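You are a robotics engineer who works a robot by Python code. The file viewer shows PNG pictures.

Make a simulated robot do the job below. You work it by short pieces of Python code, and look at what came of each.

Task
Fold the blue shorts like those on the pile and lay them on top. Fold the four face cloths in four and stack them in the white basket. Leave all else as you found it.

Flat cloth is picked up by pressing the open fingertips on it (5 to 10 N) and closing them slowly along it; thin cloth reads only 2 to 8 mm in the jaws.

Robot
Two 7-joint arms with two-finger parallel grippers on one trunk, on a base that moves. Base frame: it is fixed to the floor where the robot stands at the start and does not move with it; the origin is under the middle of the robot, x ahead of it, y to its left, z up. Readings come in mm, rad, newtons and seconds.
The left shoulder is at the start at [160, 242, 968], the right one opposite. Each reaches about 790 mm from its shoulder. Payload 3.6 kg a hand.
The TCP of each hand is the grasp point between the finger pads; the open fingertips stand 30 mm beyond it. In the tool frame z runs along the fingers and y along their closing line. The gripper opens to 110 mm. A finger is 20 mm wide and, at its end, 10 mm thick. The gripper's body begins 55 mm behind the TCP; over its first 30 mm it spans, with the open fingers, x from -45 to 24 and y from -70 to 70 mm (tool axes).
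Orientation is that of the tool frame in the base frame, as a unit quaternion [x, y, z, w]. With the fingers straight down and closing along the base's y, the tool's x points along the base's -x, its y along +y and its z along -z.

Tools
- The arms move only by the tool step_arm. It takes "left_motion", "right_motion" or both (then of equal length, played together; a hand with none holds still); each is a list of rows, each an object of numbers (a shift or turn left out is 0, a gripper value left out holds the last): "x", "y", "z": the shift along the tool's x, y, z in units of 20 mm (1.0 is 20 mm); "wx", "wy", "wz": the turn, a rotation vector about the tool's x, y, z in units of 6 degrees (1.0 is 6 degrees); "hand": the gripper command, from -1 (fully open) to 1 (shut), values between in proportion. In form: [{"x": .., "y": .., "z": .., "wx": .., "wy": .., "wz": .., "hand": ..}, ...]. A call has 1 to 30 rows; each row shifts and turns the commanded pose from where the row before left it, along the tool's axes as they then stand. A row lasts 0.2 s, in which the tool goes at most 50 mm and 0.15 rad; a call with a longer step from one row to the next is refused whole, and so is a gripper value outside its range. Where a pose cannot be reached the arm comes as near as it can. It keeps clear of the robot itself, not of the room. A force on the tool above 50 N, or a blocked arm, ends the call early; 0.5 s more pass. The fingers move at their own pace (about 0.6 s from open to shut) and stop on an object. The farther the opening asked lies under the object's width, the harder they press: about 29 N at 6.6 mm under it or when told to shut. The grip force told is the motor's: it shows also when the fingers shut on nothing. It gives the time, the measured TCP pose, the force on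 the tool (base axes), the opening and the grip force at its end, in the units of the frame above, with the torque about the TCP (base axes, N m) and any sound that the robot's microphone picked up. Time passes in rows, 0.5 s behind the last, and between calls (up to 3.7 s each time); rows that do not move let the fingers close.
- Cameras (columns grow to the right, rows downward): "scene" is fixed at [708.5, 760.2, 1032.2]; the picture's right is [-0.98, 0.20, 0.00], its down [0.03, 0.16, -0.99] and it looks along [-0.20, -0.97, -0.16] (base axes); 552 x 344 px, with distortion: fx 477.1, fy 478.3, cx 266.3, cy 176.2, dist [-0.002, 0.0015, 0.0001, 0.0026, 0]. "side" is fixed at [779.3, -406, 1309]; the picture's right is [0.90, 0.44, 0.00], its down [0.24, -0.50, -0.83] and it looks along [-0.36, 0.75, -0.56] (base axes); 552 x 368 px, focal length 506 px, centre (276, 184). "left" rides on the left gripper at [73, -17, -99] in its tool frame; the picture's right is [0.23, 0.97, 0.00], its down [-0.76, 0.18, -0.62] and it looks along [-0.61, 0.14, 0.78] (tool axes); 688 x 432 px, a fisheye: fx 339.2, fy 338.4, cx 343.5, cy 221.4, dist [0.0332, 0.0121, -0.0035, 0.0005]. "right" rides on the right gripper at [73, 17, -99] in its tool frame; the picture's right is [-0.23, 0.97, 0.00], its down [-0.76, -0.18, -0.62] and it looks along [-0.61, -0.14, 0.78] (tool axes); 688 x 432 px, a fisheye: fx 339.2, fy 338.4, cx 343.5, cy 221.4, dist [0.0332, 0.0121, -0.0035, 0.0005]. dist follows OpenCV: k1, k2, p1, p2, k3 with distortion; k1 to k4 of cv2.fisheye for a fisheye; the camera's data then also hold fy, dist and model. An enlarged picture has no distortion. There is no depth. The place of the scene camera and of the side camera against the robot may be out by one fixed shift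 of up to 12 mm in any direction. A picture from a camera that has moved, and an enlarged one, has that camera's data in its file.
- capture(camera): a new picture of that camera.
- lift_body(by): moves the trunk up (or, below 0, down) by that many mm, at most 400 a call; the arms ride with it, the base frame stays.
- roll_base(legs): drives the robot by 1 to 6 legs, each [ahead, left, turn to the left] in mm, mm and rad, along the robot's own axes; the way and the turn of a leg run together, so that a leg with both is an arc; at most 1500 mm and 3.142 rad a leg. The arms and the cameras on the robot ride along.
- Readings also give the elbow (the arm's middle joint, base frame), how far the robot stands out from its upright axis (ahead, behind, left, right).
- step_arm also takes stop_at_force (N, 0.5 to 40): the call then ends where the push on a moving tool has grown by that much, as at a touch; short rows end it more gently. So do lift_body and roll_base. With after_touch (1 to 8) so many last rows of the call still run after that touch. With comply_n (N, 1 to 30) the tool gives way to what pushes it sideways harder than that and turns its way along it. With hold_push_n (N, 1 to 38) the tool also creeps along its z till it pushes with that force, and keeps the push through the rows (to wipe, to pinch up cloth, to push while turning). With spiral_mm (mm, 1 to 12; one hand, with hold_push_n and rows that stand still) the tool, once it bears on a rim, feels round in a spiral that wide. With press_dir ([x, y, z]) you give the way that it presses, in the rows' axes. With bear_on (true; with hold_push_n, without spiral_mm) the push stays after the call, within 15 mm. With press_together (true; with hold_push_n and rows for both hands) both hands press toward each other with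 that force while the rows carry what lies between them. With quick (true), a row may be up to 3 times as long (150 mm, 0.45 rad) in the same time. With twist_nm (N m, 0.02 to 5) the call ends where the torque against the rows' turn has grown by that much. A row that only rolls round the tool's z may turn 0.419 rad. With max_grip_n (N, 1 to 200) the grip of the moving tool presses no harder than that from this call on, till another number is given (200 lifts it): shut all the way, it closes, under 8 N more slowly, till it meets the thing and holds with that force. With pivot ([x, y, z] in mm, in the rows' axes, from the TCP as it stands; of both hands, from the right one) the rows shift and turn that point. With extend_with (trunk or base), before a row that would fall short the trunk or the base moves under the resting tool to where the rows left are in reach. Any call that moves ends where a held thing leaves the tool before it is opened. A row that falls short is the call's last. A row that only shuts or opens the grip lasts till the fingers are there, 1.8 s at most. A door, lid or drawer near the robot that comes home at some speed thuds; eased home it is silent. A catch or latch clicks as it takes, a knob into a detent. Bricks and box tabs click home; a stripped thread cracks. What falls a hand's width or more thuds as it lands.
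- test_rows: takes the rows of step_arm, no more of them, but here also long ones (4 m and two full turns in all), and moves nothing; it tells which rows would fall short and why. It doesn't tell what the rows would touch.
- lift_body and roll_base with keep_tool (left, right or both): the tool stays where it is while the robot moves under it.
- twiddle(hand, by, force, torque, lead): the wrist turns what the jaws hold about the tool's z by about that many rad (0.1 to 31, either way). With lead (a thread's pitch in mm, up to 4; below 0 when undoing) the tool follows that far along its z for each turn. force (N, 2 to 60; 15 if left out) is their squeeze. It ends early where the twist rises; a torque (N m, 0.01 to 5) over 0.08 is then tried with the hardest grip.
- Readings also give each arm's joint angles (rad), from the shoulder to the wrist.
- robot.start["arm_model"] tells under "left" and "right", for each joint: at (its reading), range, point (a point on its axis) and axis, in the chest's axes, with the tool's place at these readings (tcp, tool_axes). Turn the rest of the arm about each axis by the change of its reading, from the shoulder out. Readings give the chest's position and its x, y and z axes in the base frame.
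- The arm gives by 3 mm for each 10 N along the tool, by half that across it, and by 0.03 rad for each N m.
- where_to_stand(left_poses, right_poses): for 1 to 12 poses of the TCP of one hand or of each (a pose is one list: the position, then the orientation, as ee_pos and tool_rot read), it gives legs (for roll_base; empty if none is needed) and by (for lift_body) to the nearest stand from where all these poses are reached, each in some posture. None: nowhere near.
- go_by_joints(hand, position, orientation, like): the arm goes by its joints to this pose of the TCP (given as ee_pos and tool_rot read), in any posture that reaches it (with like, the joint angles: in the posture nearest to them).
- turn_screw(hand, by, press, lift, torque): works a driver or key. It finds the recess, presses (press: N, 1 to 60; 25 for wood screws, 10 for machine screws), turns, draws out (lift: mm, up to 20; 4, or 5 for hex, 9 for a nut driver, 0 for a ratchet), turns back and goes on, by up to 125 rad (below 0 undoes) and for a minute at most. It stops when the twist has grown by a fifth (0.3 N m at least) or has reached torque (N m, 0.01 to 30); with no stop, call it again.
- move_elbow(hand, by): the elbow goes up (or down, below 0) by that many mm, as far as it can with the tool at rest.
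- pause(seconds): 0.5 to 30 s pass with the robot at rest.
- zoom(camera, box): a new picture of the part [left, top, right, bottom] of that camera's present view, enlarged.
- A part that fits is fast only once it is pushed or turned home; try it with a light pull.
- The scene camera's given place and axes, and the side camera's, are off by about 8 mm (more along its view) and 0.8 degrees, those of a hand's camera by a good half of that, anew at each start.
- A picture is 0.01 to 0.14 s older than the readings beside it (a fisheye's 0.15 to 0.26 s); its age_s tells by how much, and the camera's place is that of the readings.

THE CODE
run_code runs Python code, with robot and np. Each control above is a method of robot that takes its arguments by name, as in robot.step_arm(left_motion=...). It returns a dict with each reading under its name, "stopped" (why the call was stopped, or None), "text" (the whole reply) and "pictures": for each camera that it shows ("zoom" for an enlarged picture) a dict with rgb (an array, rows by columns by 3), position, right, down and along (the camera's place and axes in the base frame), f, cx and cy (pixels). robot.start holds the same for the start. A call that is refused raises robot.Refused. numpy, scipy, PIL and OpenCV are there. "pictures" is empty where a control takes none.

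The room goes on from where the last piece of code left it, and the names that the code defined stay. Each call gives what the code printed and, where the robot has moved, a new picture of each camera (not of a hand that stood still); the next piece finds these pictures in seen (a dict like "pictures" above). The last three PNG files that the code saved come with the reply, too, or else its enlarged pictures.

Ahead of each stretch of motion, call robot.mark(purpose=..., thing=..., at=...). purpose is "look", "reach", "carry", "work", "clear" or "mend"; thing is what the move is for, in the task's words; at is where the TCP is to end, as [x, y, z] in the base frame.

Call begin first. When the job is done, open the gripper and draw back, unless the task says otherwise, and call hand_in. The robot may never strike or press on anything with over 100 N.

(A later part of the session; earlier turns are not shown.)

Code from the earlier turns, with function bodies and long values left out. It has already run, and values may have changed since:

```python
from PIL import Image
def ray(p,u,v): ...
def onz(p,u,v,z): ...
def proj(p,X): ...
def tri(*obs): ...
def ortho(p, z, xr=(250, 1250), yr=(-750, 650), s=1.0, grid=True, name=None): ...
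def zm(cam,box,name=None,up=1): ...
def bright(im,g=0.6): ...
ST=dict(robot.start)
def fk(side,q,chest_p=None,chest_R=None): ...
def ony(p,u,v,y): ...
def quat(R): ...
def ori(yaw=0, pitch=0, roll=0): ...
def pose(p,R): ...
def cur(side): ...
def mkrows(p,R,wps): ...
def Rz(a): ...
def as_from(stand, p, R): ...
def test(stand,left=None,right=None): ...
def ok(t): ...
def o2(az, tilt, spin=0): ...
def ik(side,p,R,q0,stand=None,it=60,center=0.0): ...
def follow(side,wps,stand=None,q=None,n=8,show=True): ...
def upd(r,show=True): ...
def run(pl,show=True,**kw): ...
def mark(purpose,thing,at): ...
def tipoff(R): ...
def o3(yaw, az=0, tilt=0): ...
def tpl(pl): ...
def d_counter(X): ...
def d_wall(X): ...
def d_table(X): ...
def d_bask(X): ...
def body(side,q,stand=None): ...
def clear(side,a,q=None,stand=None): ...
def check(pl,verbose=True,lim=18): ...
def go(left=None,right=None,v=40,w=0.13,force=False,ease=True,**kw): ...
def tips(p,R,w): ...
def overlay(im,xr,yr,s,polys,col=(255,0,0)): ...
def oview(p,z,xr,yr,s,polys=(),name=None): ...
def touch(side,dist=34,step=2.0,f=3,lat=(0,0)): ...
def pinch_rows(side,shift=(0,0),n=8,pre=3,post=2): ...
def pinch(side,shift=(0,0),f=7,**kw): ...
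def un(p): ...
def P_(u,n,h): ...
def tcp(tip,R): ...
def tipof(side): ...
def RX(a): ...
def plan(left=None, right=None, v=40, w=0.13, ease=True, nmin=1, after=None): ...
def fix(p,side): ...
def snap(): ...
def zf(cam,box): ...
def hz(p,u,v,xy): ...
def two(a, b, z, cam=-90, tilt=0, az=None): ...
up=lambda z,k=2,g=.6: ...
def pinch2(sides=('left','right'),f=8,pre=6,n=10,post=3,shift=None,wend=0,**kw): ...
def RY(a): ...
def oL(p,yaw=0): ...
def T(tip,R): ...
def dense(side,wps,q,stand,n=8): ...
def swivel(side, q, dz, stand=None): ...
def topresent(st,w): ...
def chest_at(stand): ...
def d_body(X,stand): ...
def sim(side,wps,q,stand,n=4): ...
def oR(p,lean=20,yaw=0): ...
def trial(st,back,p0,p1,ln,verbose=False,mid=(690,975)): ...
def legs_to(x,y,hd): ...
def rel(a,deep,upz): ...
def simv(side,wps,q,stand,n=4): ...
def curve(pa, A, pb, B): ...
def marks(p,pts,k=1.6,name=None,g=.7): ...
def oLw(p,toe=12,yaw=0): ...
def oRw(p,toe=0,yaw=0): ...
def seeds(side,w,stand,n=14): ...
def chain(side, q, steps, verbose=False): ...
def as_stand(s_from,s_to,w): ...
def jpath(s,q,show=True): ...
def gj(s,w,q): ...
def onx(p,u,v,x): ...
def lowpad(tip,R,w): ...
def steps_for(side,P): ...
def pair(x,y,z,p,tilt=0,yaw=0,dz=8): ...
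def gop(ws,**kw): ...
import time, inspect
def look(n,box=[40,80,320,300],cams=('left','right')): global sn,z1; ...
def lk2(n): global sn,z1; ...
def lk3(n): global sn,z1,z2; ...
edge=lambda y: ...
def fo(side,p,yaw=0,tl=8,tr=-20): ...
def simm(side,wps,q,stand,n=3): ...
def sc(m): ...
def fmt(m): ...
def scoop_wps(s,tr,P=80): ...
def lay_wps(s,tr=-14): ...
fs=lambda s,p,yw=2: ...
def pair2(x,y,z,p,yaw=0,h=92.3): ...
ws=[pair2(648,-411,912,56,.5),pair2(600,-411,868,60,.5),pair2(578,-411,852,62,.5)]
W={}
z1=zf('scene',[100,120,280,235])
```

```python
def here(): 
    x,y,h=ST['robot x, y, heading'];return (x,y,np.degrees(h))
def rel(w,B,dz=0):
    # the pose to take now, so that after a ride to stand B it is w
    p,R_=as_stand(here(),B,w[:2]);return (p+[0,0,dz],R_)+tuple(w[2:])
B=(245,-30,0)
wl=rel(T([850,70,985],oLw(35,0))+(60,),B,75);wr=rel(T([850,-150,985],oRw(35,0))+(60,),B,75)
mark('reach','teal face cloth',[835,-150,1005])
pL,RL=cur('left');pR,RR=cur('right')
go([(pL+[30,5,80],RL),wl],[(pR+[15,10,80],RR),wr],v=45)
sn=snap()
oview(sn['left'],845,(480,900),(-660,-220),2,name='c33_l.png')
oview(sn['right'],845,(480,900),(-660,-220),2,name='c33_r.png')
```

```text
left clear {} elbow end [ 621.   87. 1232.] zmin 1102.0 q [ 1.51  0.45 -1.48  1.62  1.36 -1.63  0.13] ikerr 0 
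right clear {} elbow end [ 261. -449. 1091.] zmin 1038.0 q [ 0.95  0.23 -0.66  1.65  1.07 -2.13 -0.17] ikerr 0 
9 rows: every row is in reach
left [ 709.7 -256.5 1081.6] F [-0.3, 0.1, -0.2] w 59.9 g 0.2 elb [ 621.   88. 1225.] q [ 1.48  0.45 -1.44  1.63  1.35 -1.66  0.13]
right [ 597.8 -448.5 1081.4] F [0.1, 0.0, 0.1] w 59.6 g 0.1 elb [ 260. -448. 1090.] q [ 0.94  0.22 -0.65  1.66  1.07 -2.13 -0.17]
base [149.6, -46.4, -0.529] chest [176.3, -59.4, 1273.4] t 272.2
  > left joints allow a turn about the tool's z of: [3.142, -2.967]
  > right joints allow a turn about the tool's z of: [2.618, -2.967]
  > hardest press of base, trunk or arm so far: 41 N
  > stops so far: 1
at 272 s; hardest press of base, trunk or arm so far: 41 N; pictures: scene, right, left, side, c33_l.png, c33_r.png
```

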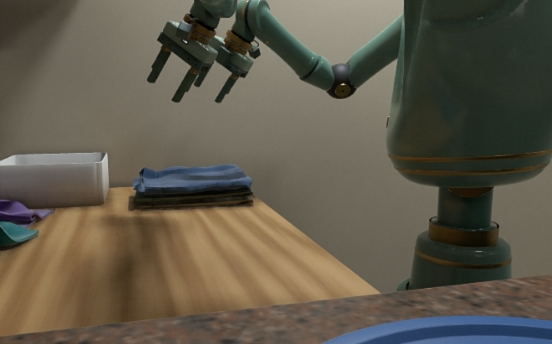

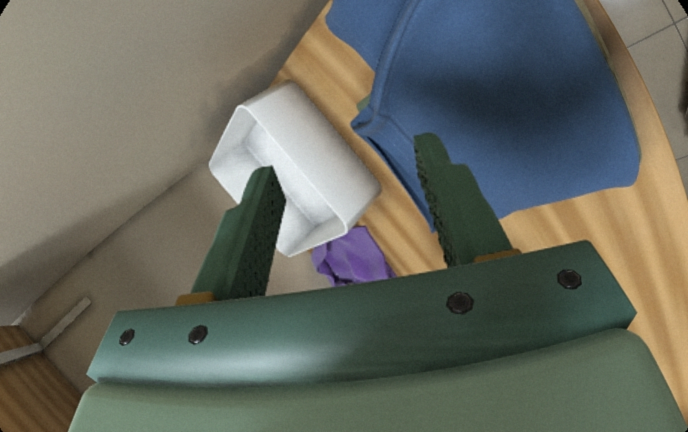

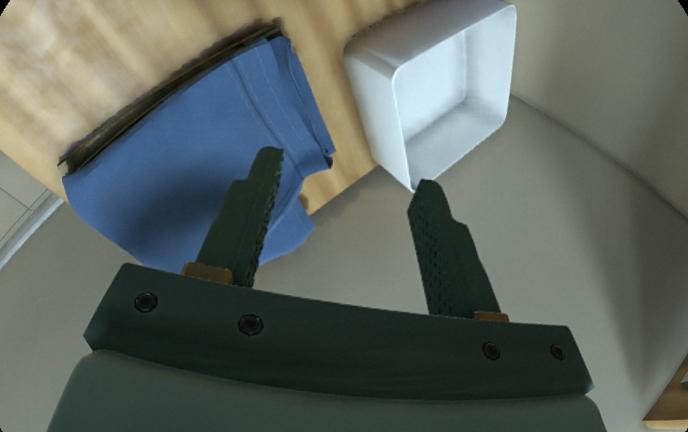

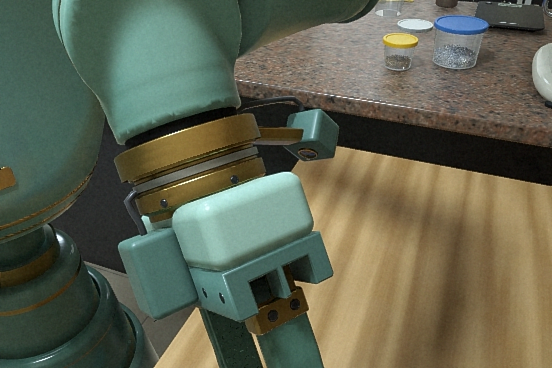

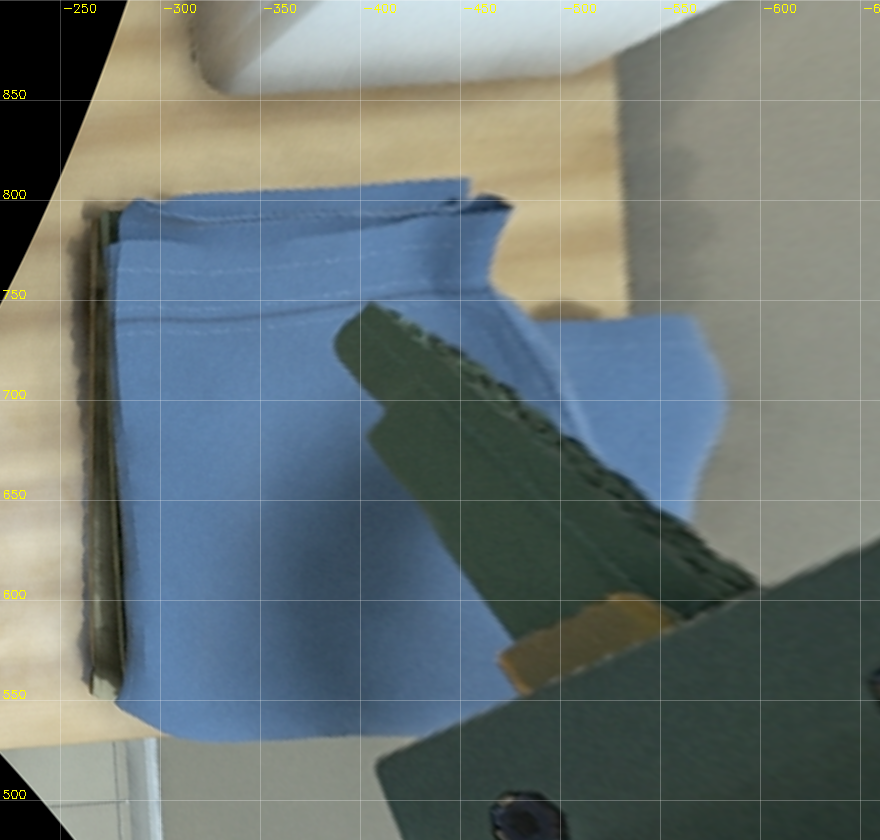

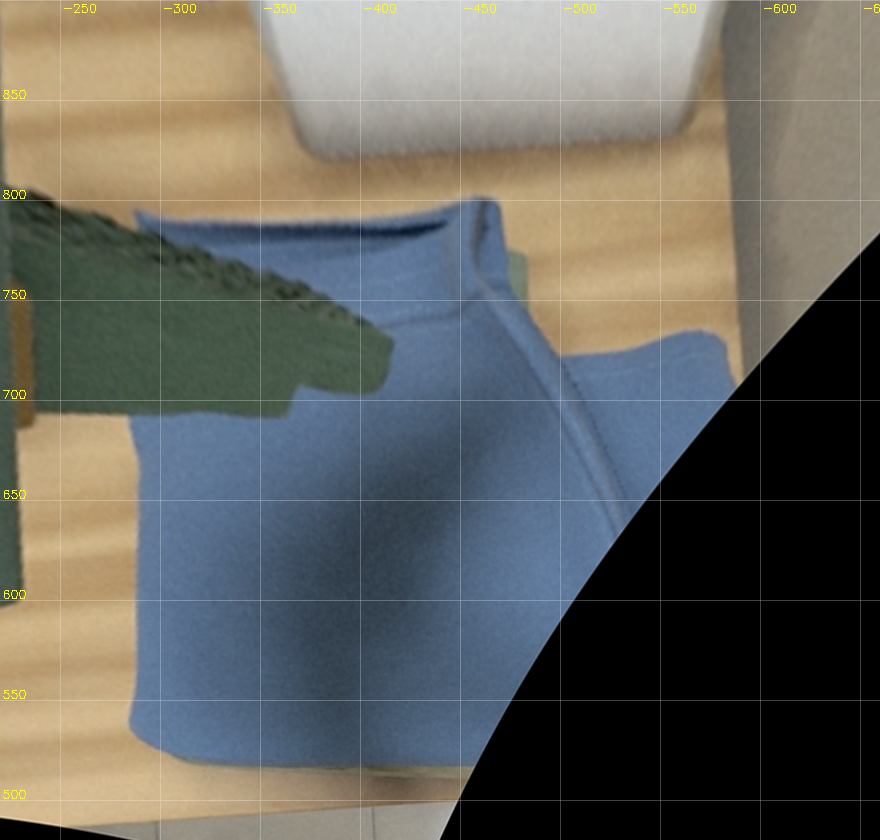

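```python
BK=dict(sn);BKz={'left':zf('left',[320,0,560,210]),'right':zf('right',[180,60,420,280])}
mark('reach','teal face cloth',[835,-150,1005])
r=upd(robot.roll_base(legs=legs_to(*B)),False)
r=upd(robot.lift_body(by=-75))
print(tipof('left').round(),tipof('right').round())
sn=snap()
for c in('left','right'): Image.fromarray(up(sn[c],1.6,.7)).save(f'c34_{c}.png')
```

```text
left [ 834.    72.2 1008.2] F [-0.5, 0.5, -0.4] w 59.9 g 0.0 elb [ 596.  328. 1124.] q [ 1.43  0.46 -1.32  1.72  1.34 -1.82  0.18]
right [ 834.9 -149.6 1007.1] F [0.0, 0.0, 0.3] w 59.6 g 0.1 elb [ 562. -340. 1017.] q [ 1.01  0.29 -0.72  1.76  1.16 -2.17 -0.05]
base [249.0, -29.0, 0.003] chest [294.5, -27.9, 1198.7] t 275.7
  > hardest press of base, trunk or arm so far: 41 N
  > stops so far: 1
[849.  72. 987.] [ 850. -149.  986.]
at 276 s; hardest press of base, trunk or arm so far: 41 N; pictures: scene, right, left, side, c34_left.png, c34_right.png
```

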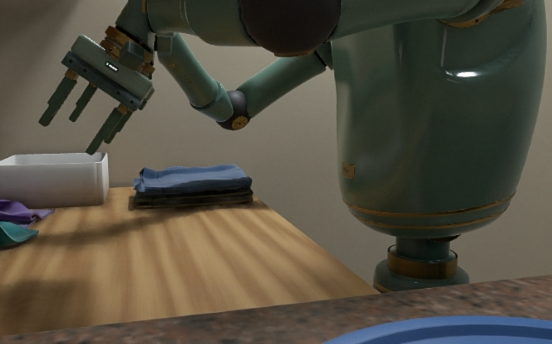

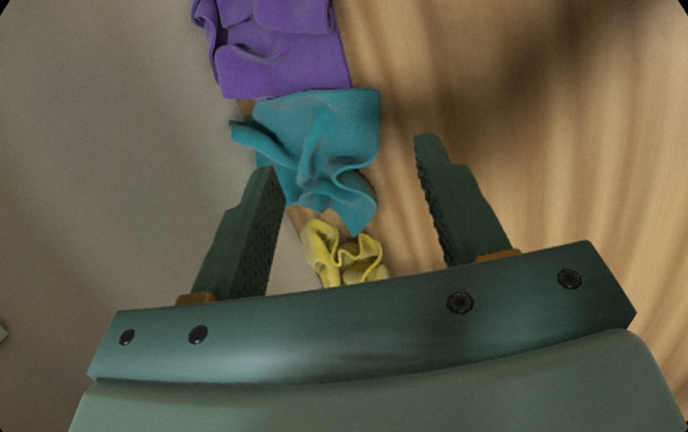

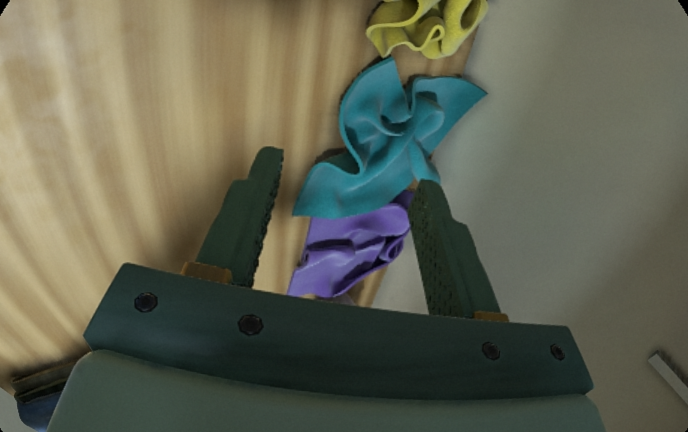

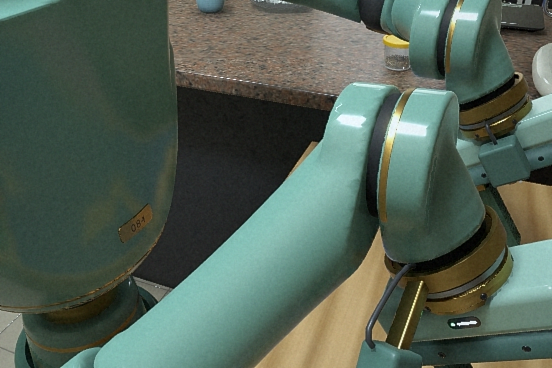

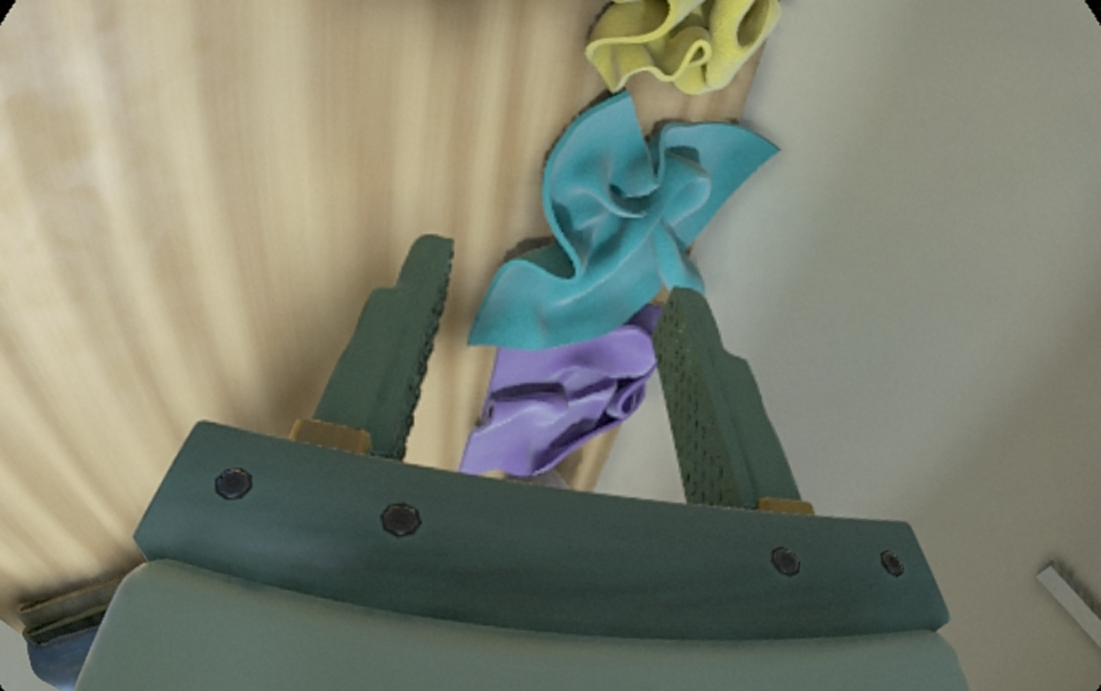

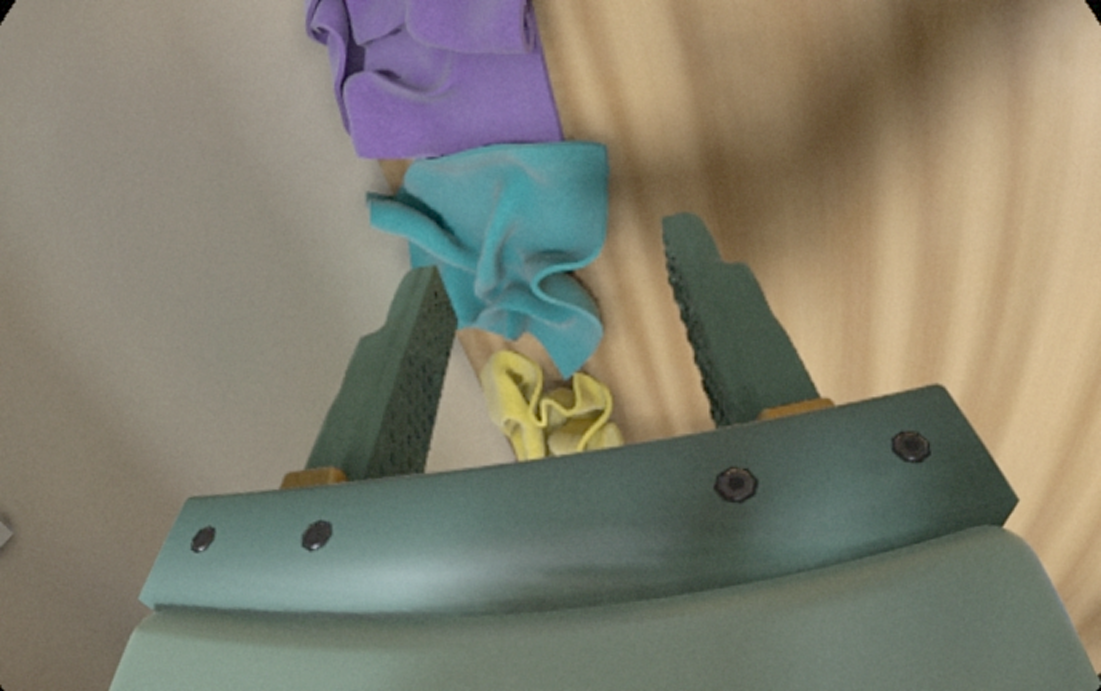

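```python
zl=zf('left',[270,40,510,240]);zr=zf('right',[190,60,430,260])
print(zl['rgb'].shape)
Image.fromarray(up(zl,2,.7)).save('c35_l.png');Image.fromarray(up(zr,2,.7)).save('c35_r.png')
print(tri((sn['left'],470/1.6,345/1.6),(sn['right'],607/1.6,143/1.6)))
print(tri((sn['left'],627/1.6,90/1.6),(sn['right'],567/1.6,378/1.6)))
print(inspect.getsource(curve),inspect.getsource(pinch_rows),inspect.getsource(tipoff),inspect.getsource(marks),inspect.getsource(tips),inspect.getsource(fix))
```

```text
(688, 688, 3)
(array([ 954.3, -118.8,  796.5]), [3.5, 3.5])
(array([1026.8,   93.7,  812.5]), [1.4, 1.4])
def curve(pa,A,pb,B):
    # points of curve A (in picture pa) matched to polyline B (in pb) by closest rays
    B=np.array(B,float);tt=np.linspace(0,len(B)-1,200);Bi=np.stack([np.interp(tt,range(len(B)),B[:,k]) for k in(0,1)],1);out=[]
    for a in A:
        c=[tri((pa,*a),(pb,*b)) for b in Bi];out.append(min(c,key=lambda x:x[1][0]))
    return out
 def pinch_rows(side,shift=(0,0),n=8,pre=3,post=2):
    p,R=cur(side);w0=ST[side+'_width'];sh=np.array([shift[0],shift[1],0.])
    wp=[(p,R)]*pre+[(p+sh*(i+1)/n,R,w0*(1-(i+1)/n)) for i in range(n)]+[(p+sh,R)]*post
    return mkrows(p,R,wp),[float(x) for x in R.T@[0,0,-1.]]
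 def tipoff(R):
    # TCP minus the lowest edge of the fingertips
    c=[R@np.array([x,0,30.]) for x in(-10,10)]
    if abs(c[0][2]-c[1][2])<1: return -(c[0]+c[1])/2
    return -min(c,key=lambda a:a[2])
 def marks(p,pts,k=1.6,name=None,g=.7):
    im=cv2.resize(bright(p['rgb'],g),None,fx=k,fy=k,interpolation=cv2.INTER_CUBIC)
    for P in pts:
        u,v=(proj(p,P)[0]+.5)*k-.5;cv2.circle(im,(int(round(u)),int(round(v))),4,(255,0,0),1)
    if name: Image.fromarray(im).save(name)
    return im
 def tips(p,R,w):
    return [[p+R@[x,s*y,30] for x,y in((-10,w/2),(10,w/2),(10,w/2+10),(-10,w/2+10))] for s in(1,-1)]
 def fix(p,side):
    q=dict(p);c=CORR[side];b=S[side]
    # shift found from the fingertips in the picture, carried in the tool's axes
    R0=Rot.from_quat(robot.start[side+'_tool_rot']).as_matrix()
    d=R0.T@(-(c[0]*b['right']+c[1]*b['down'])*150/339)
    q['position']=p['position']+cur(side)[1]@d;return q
at 276 s; hardest press of base, trunk or arm so far: 41 N; pictures: c35_l.png, c35_r.png
```

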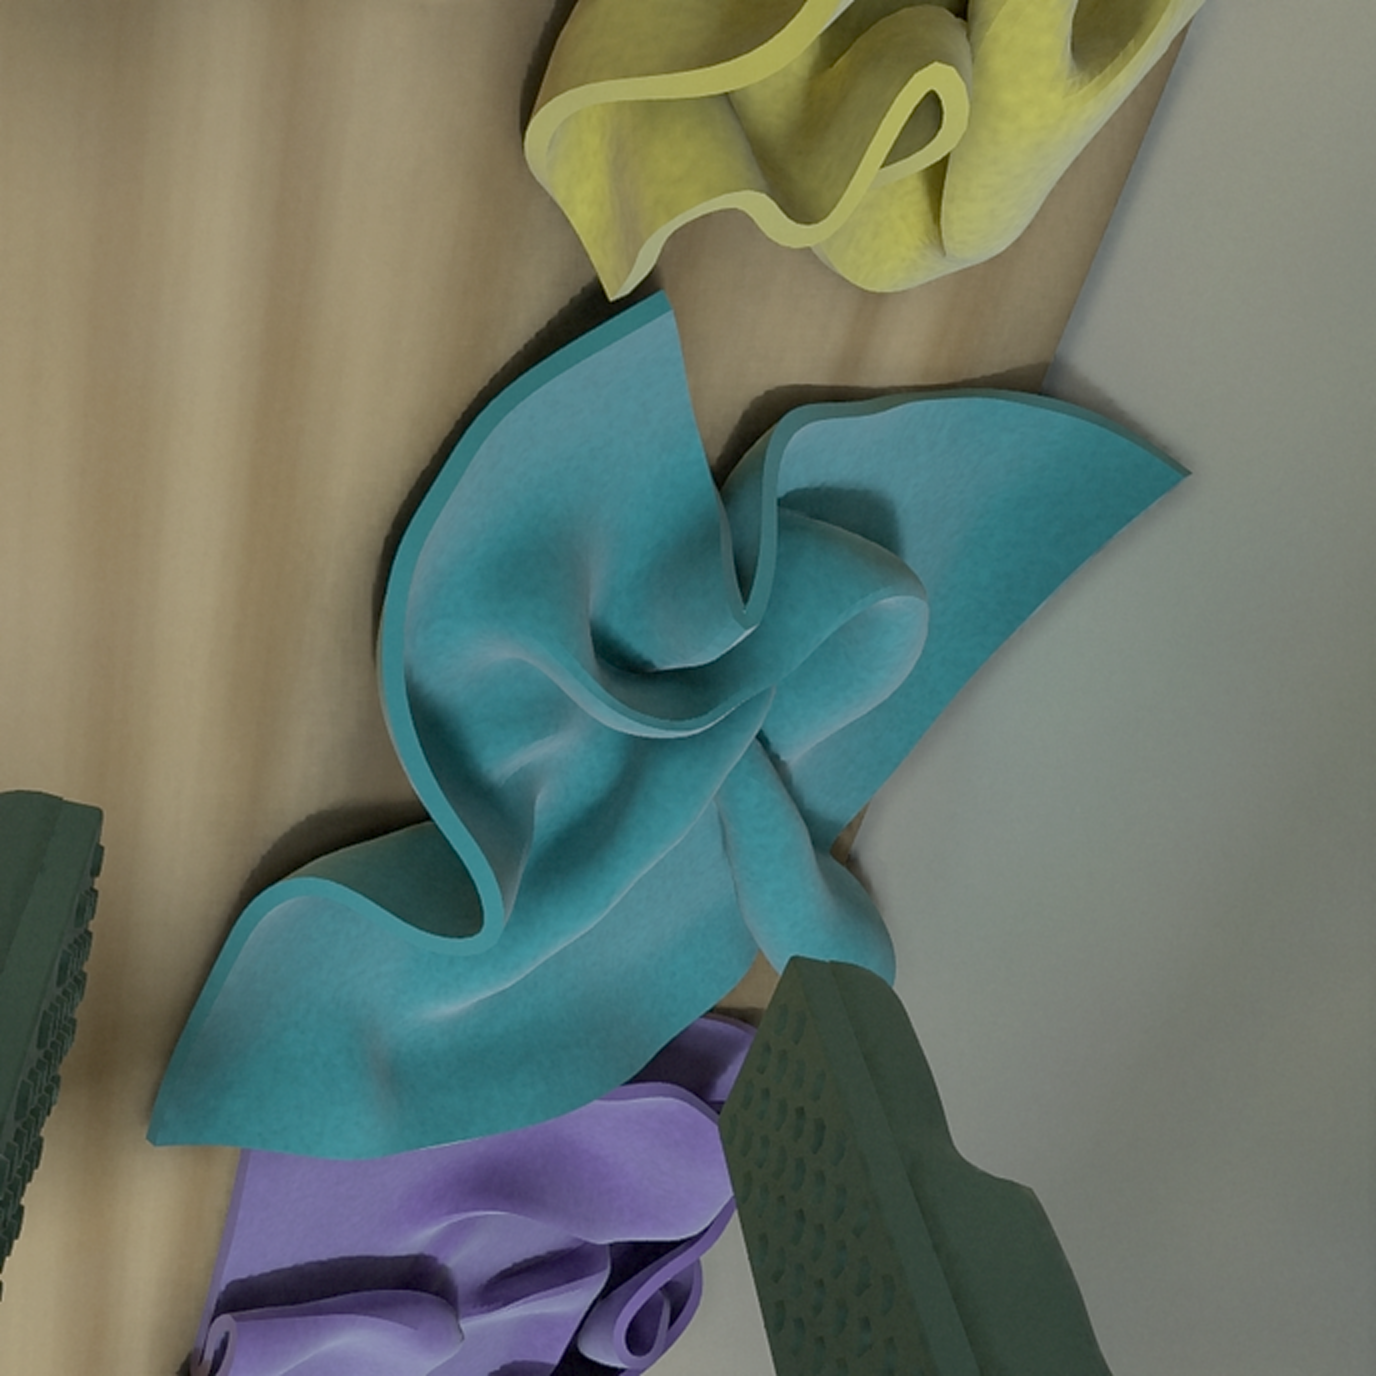

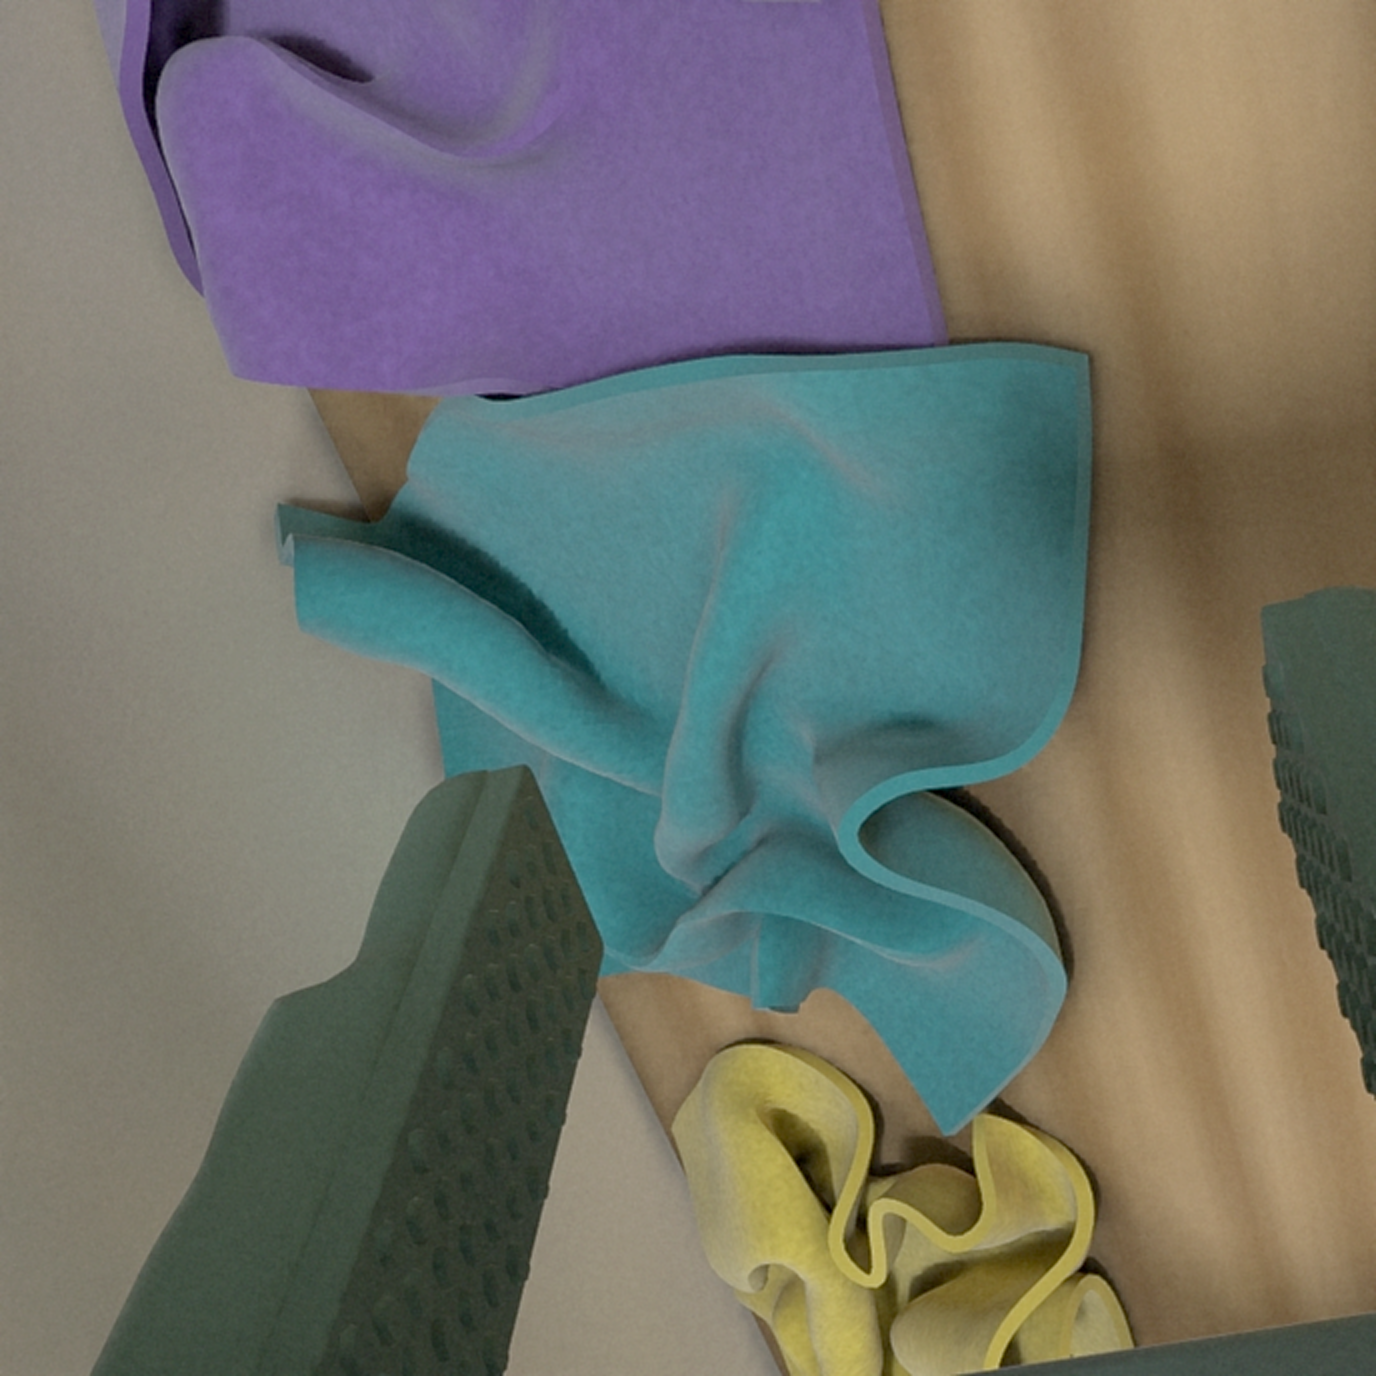

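```python
def U(az): return np.array([np.cos(np.radians(az)),np.sin(np.radians(az)),0.])
def azof(v): return np.degrees(np.arctan2(v[1],v[0]))
for nm,p,pts in(('L',zl,[(152,1140),(190,1040),(240,930),(250,1148),(400,1155),(670,305),(590,350),(510,405),(685,380),(705,460)]),('R',zr,[(1082,362),(1078,500),(1070,660),(950,358),(760,368),(950,1128),(1010,1070),(900,1060),(850,1000)])):
    print(nm,[onz(p,u/2,v/2,807)[:2].round().tolist() for u,v in pts])
def cpose(c,daz,tilt,taz,z,w=44,d0=16):
    R_=o2(taz,tilt);t=np.r_[np.array(c[:2],float)+U(daz)[:2]*(d0+w/2),z]
    return (t+tipoff(R_),R_,w)
B2=here()+(1075,)
wA=cpose((945,-116),48,38,-42,812)
q=simv('right',[(wA[0]+[-20,10,60],wA[1]),wA],np.array(ST['right_joint angles']),B2)
wB=cpose((1027,94),-90,38,0,815)
q=simv('left',[(np.array([880,190,960.]),o2(20,30)),wB],np.array(ST['left_joint angles']),B2)
```

```text
L [[950.0, -110.0], [956.0, -80.0], [964.0, -51.0], [981.0, -120.0], [1035.0, -137.0], [1039.0, 89.0], [1020.0, 79.0], [1003.0, 68.0], [1050.0, 75.0], [1064.0, 59.0]]
R [[945.0, -121.0], [950.0, -95.0], [959.0, -59.0], [974.0, -122.0], [1023.0, -121.0], [1030.0, 98.0], [1002.0, 68.0], [1042.0, 76.0], [1054.0, 57.0]]
   right [943. -71. 902.] [ 1.56 -0.12 -1.06  0.96  1.17 -2.31 -0.8 ] wall 235 body 146 jl 0.28 err 0 elb [ 669. -206.  996.] cnt 452 tab 137
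   right [963. -81. 842.] [ 1.54 -0.14 -1.17  0.78  1.03 -1.99 -0.95] wall 305 body 148 jl 0.26 err 0 elb [ 665. -200.  986.] cnt 449 tab 113
   left [880. 190. 960.] [ 1.75  0.67 -1.26  1.76  1.75 -2.13 -1.11] wall 638 body 192 jl 0.74 err 0 elb [ 630.  387. 1052.] cnt 108 tab 192
   left [1016.   56.  845.] [ 1.56  0.15 -1.24  0.97  1.08 -1.37 -1.91] wall 594 body 189 jl 0.55 err 0 elb [671. 234. 988.] cnt 191 tab 116
at 276 s; hardest press of base, trunk or arm so far: 41 N; pictures: none, as the robot has not moved
```

```python
wA=cpose((947,-116),42,36,-48,830)
mark('reach','teal face cloth',wA[0])
go([T([850,190,1040],o2(30,25))+(44,)],[T([900,-120,1000],o2(-60,32))+(44,)],v=45,show=False)
r=upd(robot.lift_body(by=-125))
go(None,[(wA[0]+[-8,0,20],wA[1]),wA[:2]],v=35)
def hz(side,P,half=70,name=None,k=1.3,pts=()):
    p=snap()[side];u,v=proj(p,P)[0];u=float(np.clip(u,half,688-half));v=float(np.clip(v,half*.8,432-half*.8))
    z=zf(side,[int(u-half),int(v-half*.8),int(u+half),int(v+half*.8)])
    marks(z,pts,k,name);return z
def foot(w): return [x for f in tips(w[0],w[1],w[2]) for x in f]
wA0=cpose((947,-116),42,36,-48,807)
za=hz('right',[975,-91,807],110,'c36_r.png',pts=foot(wA0))
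```

```text
left clear {} elbow end [ 588.  362. 1181.] zmin 1128.0 q [ 1.63  0.58 -1.33  1.58  1.8  -2.13 -0.98] ikerr 0 
right clear {} elbow end [ 614. -193. 1144.] zmin 1023.0 q [ 1.48 -0.17 -0.98  0.69  1.23 -2.34 -0.64] ikerr 0 
10 rows: every row is in reach
left [839.  184.6 938.2] F [-1.0, 0.9, -1.2] w 43.7 g 0.1 elb [ 619.  390. 1074.] q [ 1.84  0.69 -1.45  1.81  1.89 -2.12 -0.82]
right [ 893.4 -107.5  897.3] F [-0.5, 0.3, 0.6] w 43.7 g 0.1 elb [ 616. -149.  933.] q [ 1.26 -0.37 -0.32  1.09  0.65 -2.76 -0.69]
base [248.9, -29.0, 0.003] chest [340.8, -27.8, 1074.2] t 280.3
  > hardest press of base, trunk or arm so far: 41 N
  > stops so far: 1
right clear {} elbow end [ 644. -145. 1021.] zmin 950.0 q [ 1.6  -0.34 -0.8   0.36  0.66 -1.85 -1.13] ikerr 0 
4 rows: every row is in reach
left [840.6 184.6 936.8] F [-0.4, 0.3, -1.2] w 43.7 g 0.0 elb [ 620.  389. 1073.] q [ 1.84  0.68 -1.45  1.81  1.89 -2.12 -0.82]
right [969.3 -83.8 859.5] F [-0.2, 0.2, 0.4] w 43.7 g 0.0 elb [ 645. -150. 1012.] q [ 1.57 -0.33 -0.75  0.43  0.62 -1.9  -1.12]
base [249.0, -29.0, 0.003] chest [342.0, -27.7, 1073.8] t 281.6
  > right joints allow a turn about the tool's z of: [4.189, -1.92]
  > hardest press of base, trunk or arm so far: 41 N
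  > stops so far: 1
at 282 s; hardest press of base, trunk or arm so far: 41 N; pictures: scene, right, left, side, c36_r.png
```

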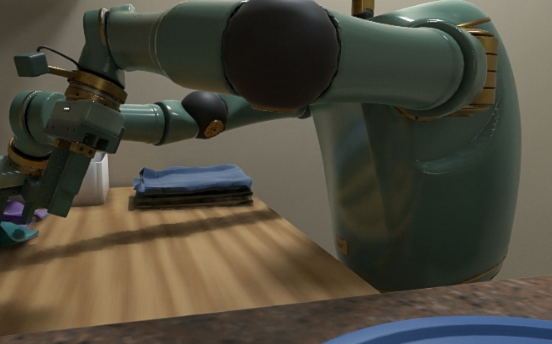

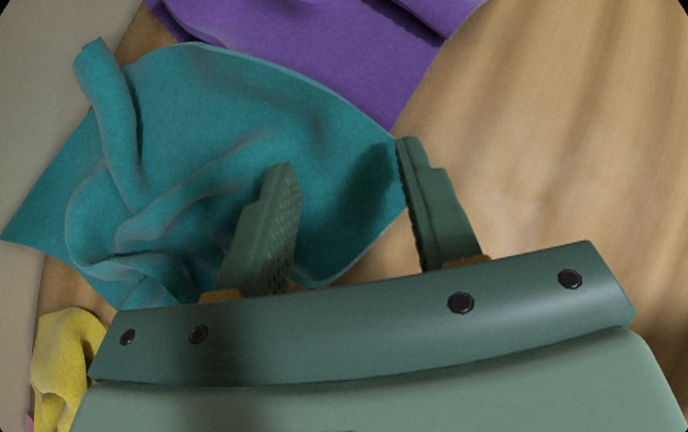

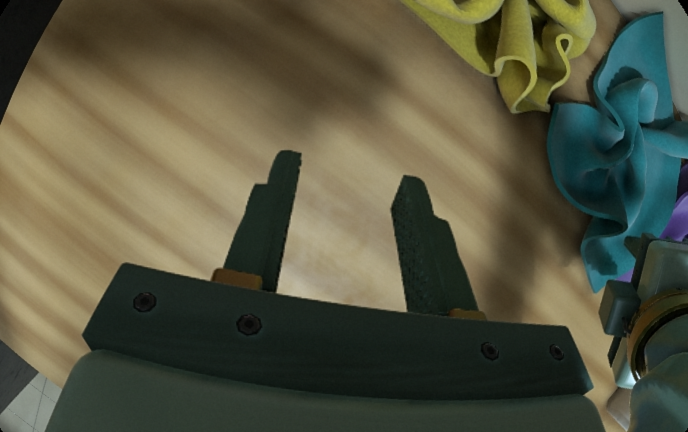

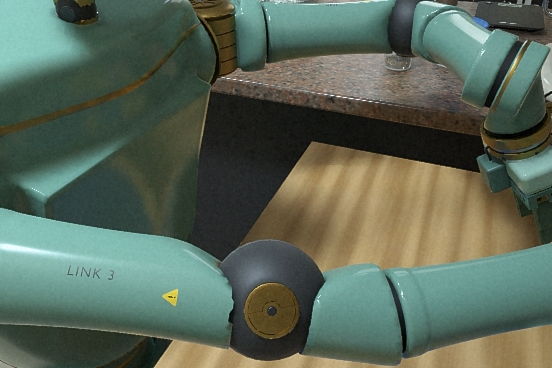

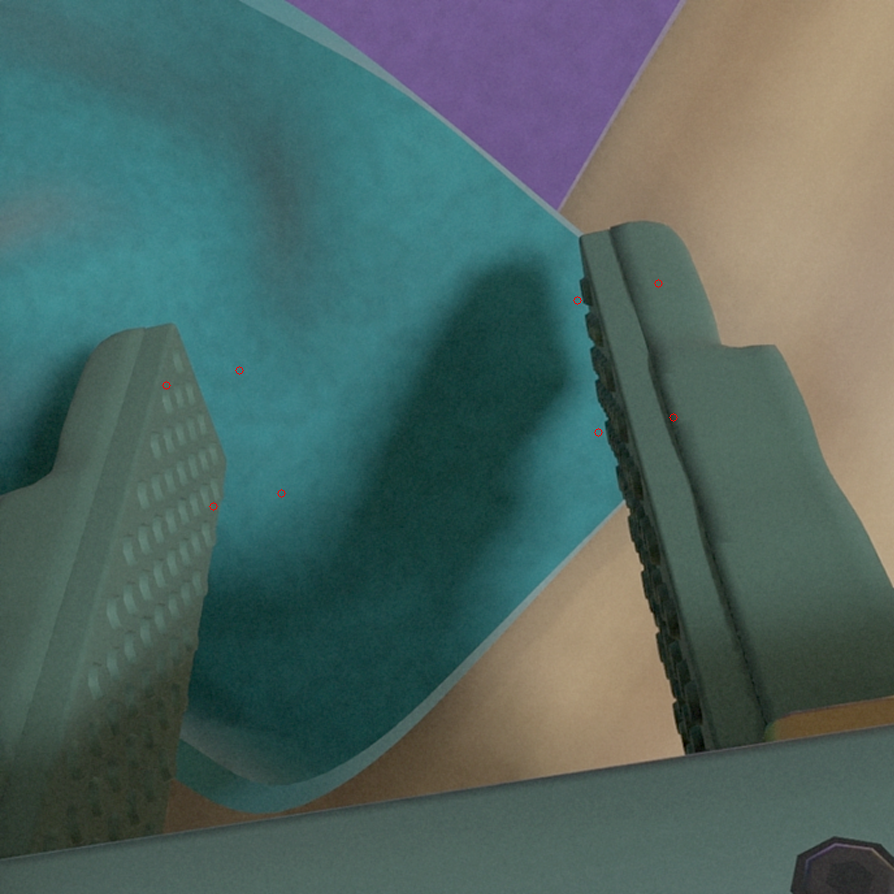

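```python
def cp(side,tipxy,ztouch=806,f=7,n=8,pre=5,post=2,shift=(0,0)):
    # go down from the hover, press, close
    p,R_=cur(side);w0=ST[side+'_width'];t=p-tipoff(R_)
    d=np.r_[np.array(tipxy[:2])-t[:2],min(0,(ztouch+11)-t[2])];sh=np.r_[shift,0.]
    k=max(2,int(np.ceil(np.linalg.norm(d)/9)))
    if k>2:
        run({side:[(p+d*(i+1)/k,R_) for i in range(k)]},show=False);p,R_=cur(side);wp=[];d=d*0
    else: wp=[(p+d*(i+1)/k,R_) for i in range(k)]
    p1=p+d
    wp+=[(p1,R_)]*pre+[(p1+sh*(i+1)/n,R_,w0*(1-(i+1)/n)) for i in range(n)]+[(p1+sh,R_)]*post
    r=upd(robot.step_arm(**{side+'_motion':mkrows(p,R_,wp)},hold_push_n=f,press_dir=[float(x) for x in R_.T@[0,0,-1.]]))
    p,R_=cur(side);print('tip at',(p-tipoff(R_)).round(1));return r
t=wA0[0]-tipoff(wA0[1])+4*U(-48)
mark('reach','teal face cloth',t+tipoff(wA0[1]))
cp('right',t)
za=hz('right',tipof('right'),110,'c37_r.png')
```

```text
left [840.1 184.6 937. ] F [-0.7, 0.3, -1.3] w 43.7 g 0.1 elb [ 620.  389. 1073.] q [ 1.84  0.68 -1.45  1.81  1.89 -2.12 -0.82]
right [971.9 -86.3 835.2] F [0.1, -1.6, 6.9] w 5.6 g 5.5 elb [ 639. -132. 1025.] q [ 1.61 -0.39 -0.8   0.21  0.57 -1.69 -1.19]
base [249.0, -29.0, 0.003] chest [341.5, -27.7, 1073.9] t 290.8
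  > right joints allow a turn about the tool's z of: [4.189, -1.745]
  > hardest press of base, trunk or arm so far: 41 N
  > stops so far: 1
tip at [978.6 -93.7 805.2]
at 291 s; hardest press of base, trunk or arm so far: 41 N; pictures: scene, right, side, c37_r.png
```

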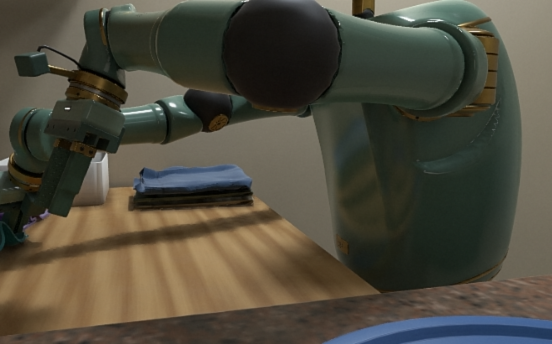

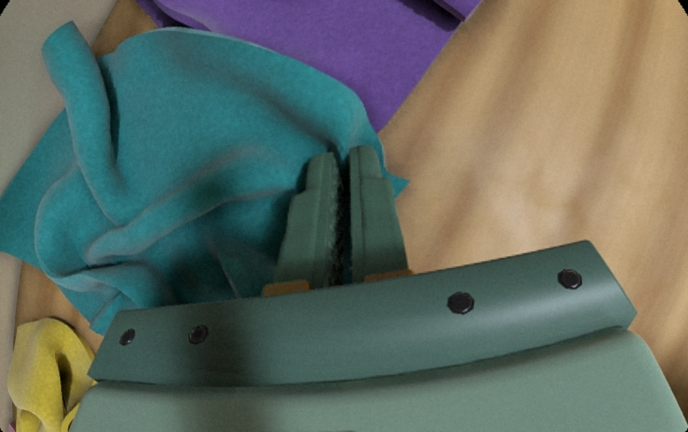

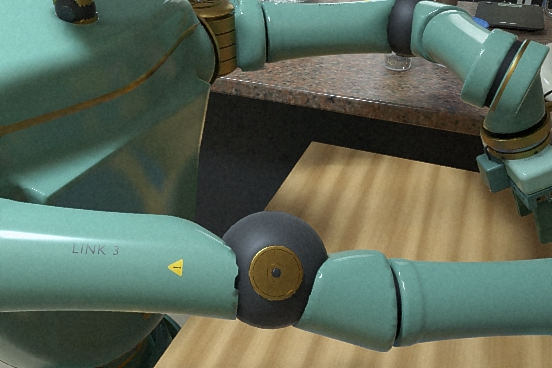

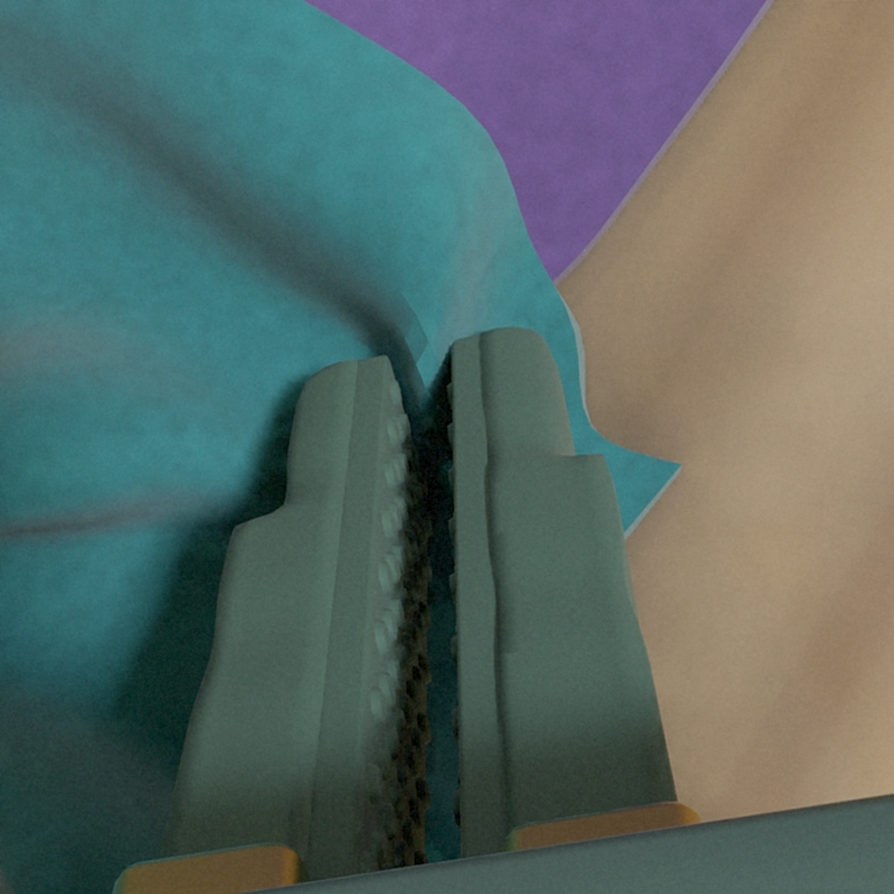

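```python
p,R_=cur('right')
mark('work','teal face cloth',[865,-145,860])
wl=T([935,105,905],o2(-5,32))
go([(cur('left')[0]+[10,0,0],cur('left')[1]),(cur('left')[0]+[30,-20,0],o2(15,28)),wl],[(p+[-12,-4,22],R_),T([915,-125,838],o2(-48,20)),T([865,-148,832],o2(-48,0))],v=25)
sn=snap()
za=hz('left',[1010,40,807],130,'c38_l.png')
```

```text
left clear {} elbow end [ 645.  336. 1026.] zmin 1026.0 q [ 1.66  0.49 -1.24  1.54  1.5  -1.75 -1.72] ikerr 0 
right clear {'arm-table': 57, 'hand-table': 67} elbow end [ 612. -152.  923.] zmin 916.0 q [ 1.22 -0.4   0.21  1.18  0.83 -2.86 -1.04] ikerr 20 
8 rows: every row is in reach
left [921.6 105.8 926.4] F [-0.6, 0.2, -1.2] w 43.7 g 0.1 elb [ 646.  336. 1028.] q [ 1.66  0.48 -1.25  1.53  1.51 -1.75 -1.71]
right [ 865.1 -147.8  854. ] F [0.0, 0.0, 0.0] w 5.3 g 4.1 elb [ 655. -339.  985.] q [ 1.52  0.31 -1.09  1.26  2.   -2.29 -0.64]
base [249.0, -29.0, 0.003] chest [342.2, -27.5, 1074.0] t 293.7
  > left joints allow a turn about the tool's z of: [1.222, -4.712]
  > right joints allow a turn about the tool's z of: [4.363, -2.618]
  > hardest press of base, trunk or arm so far: 41 N
  > stops so far: 1
at 294 s; hardest press of base, trunk or arm so far: 41 N; pictures: scene, right, left, side, c38_l.png
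```

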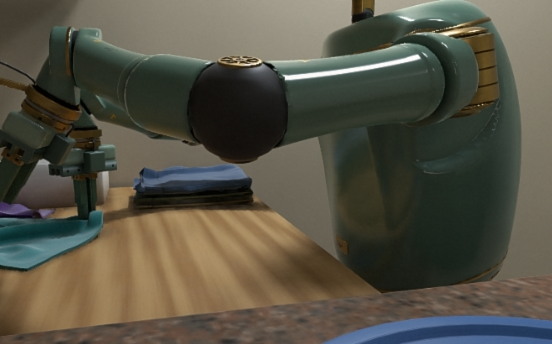

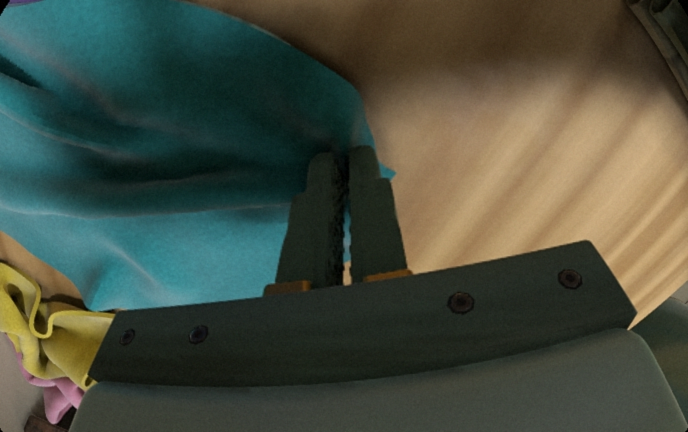

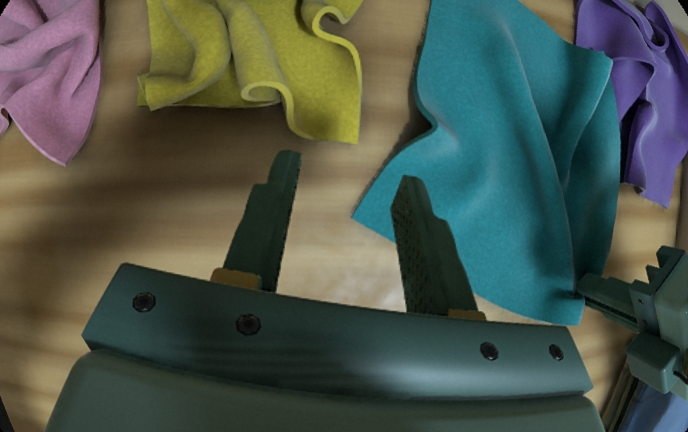

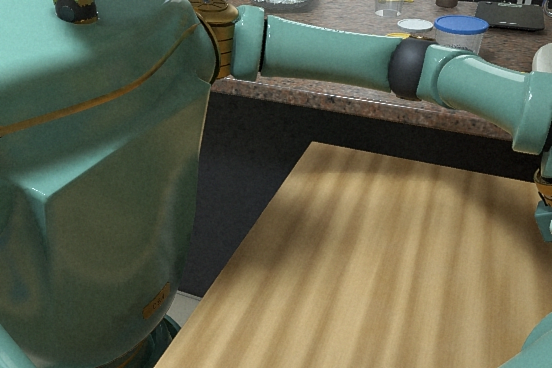

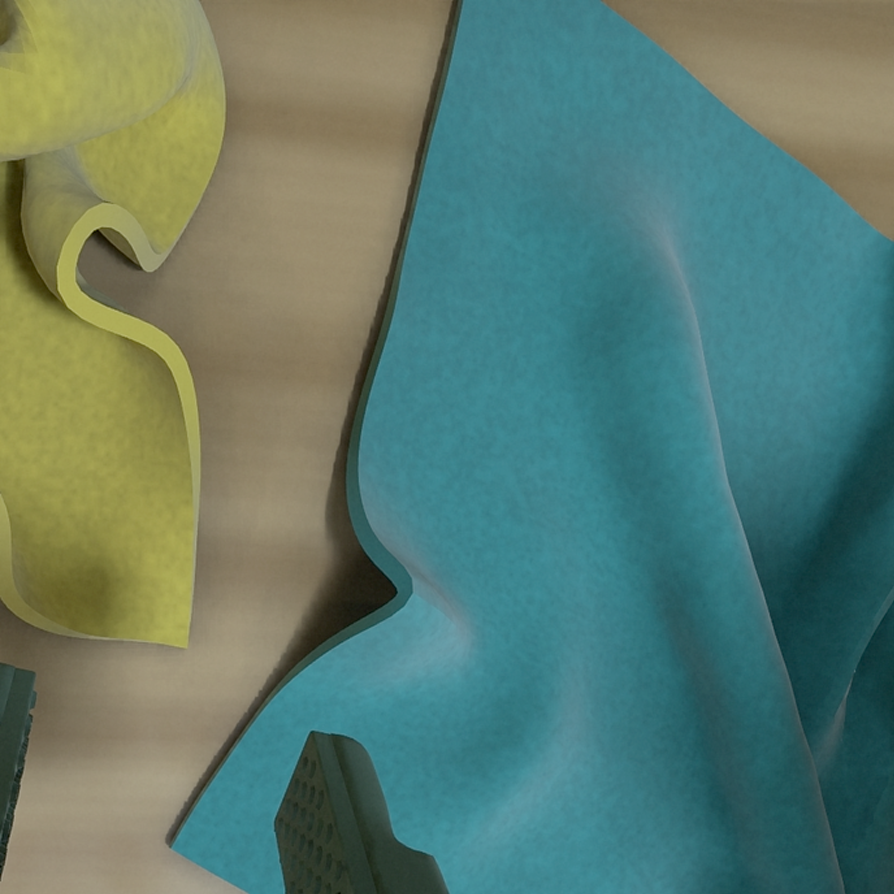

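```python
def corner(p,c,a,b,k=1.,z=807):
    C,A_,B_=[onz(p,u/k,v/k,z) for u,v in(c,a,b)]
    ua=(A_-C)/np.linalg.norm(A_-C);ub=(B_-C)/np.linalg.norm(B_-C)
    print('corner',C.round(1),'edges',round(azof(ua)),round(azof(ub)),'diag',round(azof(ua+ub)))
    return C,azof(ua+ub)
Cb,db=corner(za,(173,846),(290,686),(245,890),1.3)
print(onz(sn['left'],580,323,822).round(),onz(sn['left'],470,298,808).round())
oview(sn['left'],807,(800,1200),(-330,480),1.4,name='c39_o.png')
```

```text
corner [912.4  85.  807. ] edges -30 -116 diag -73
[ 834. -146.  822.] [855. -21. 808.]
at 294 s; hardest press of base, trunk or arm so far: 41 N; pictures: c39_o.png
```

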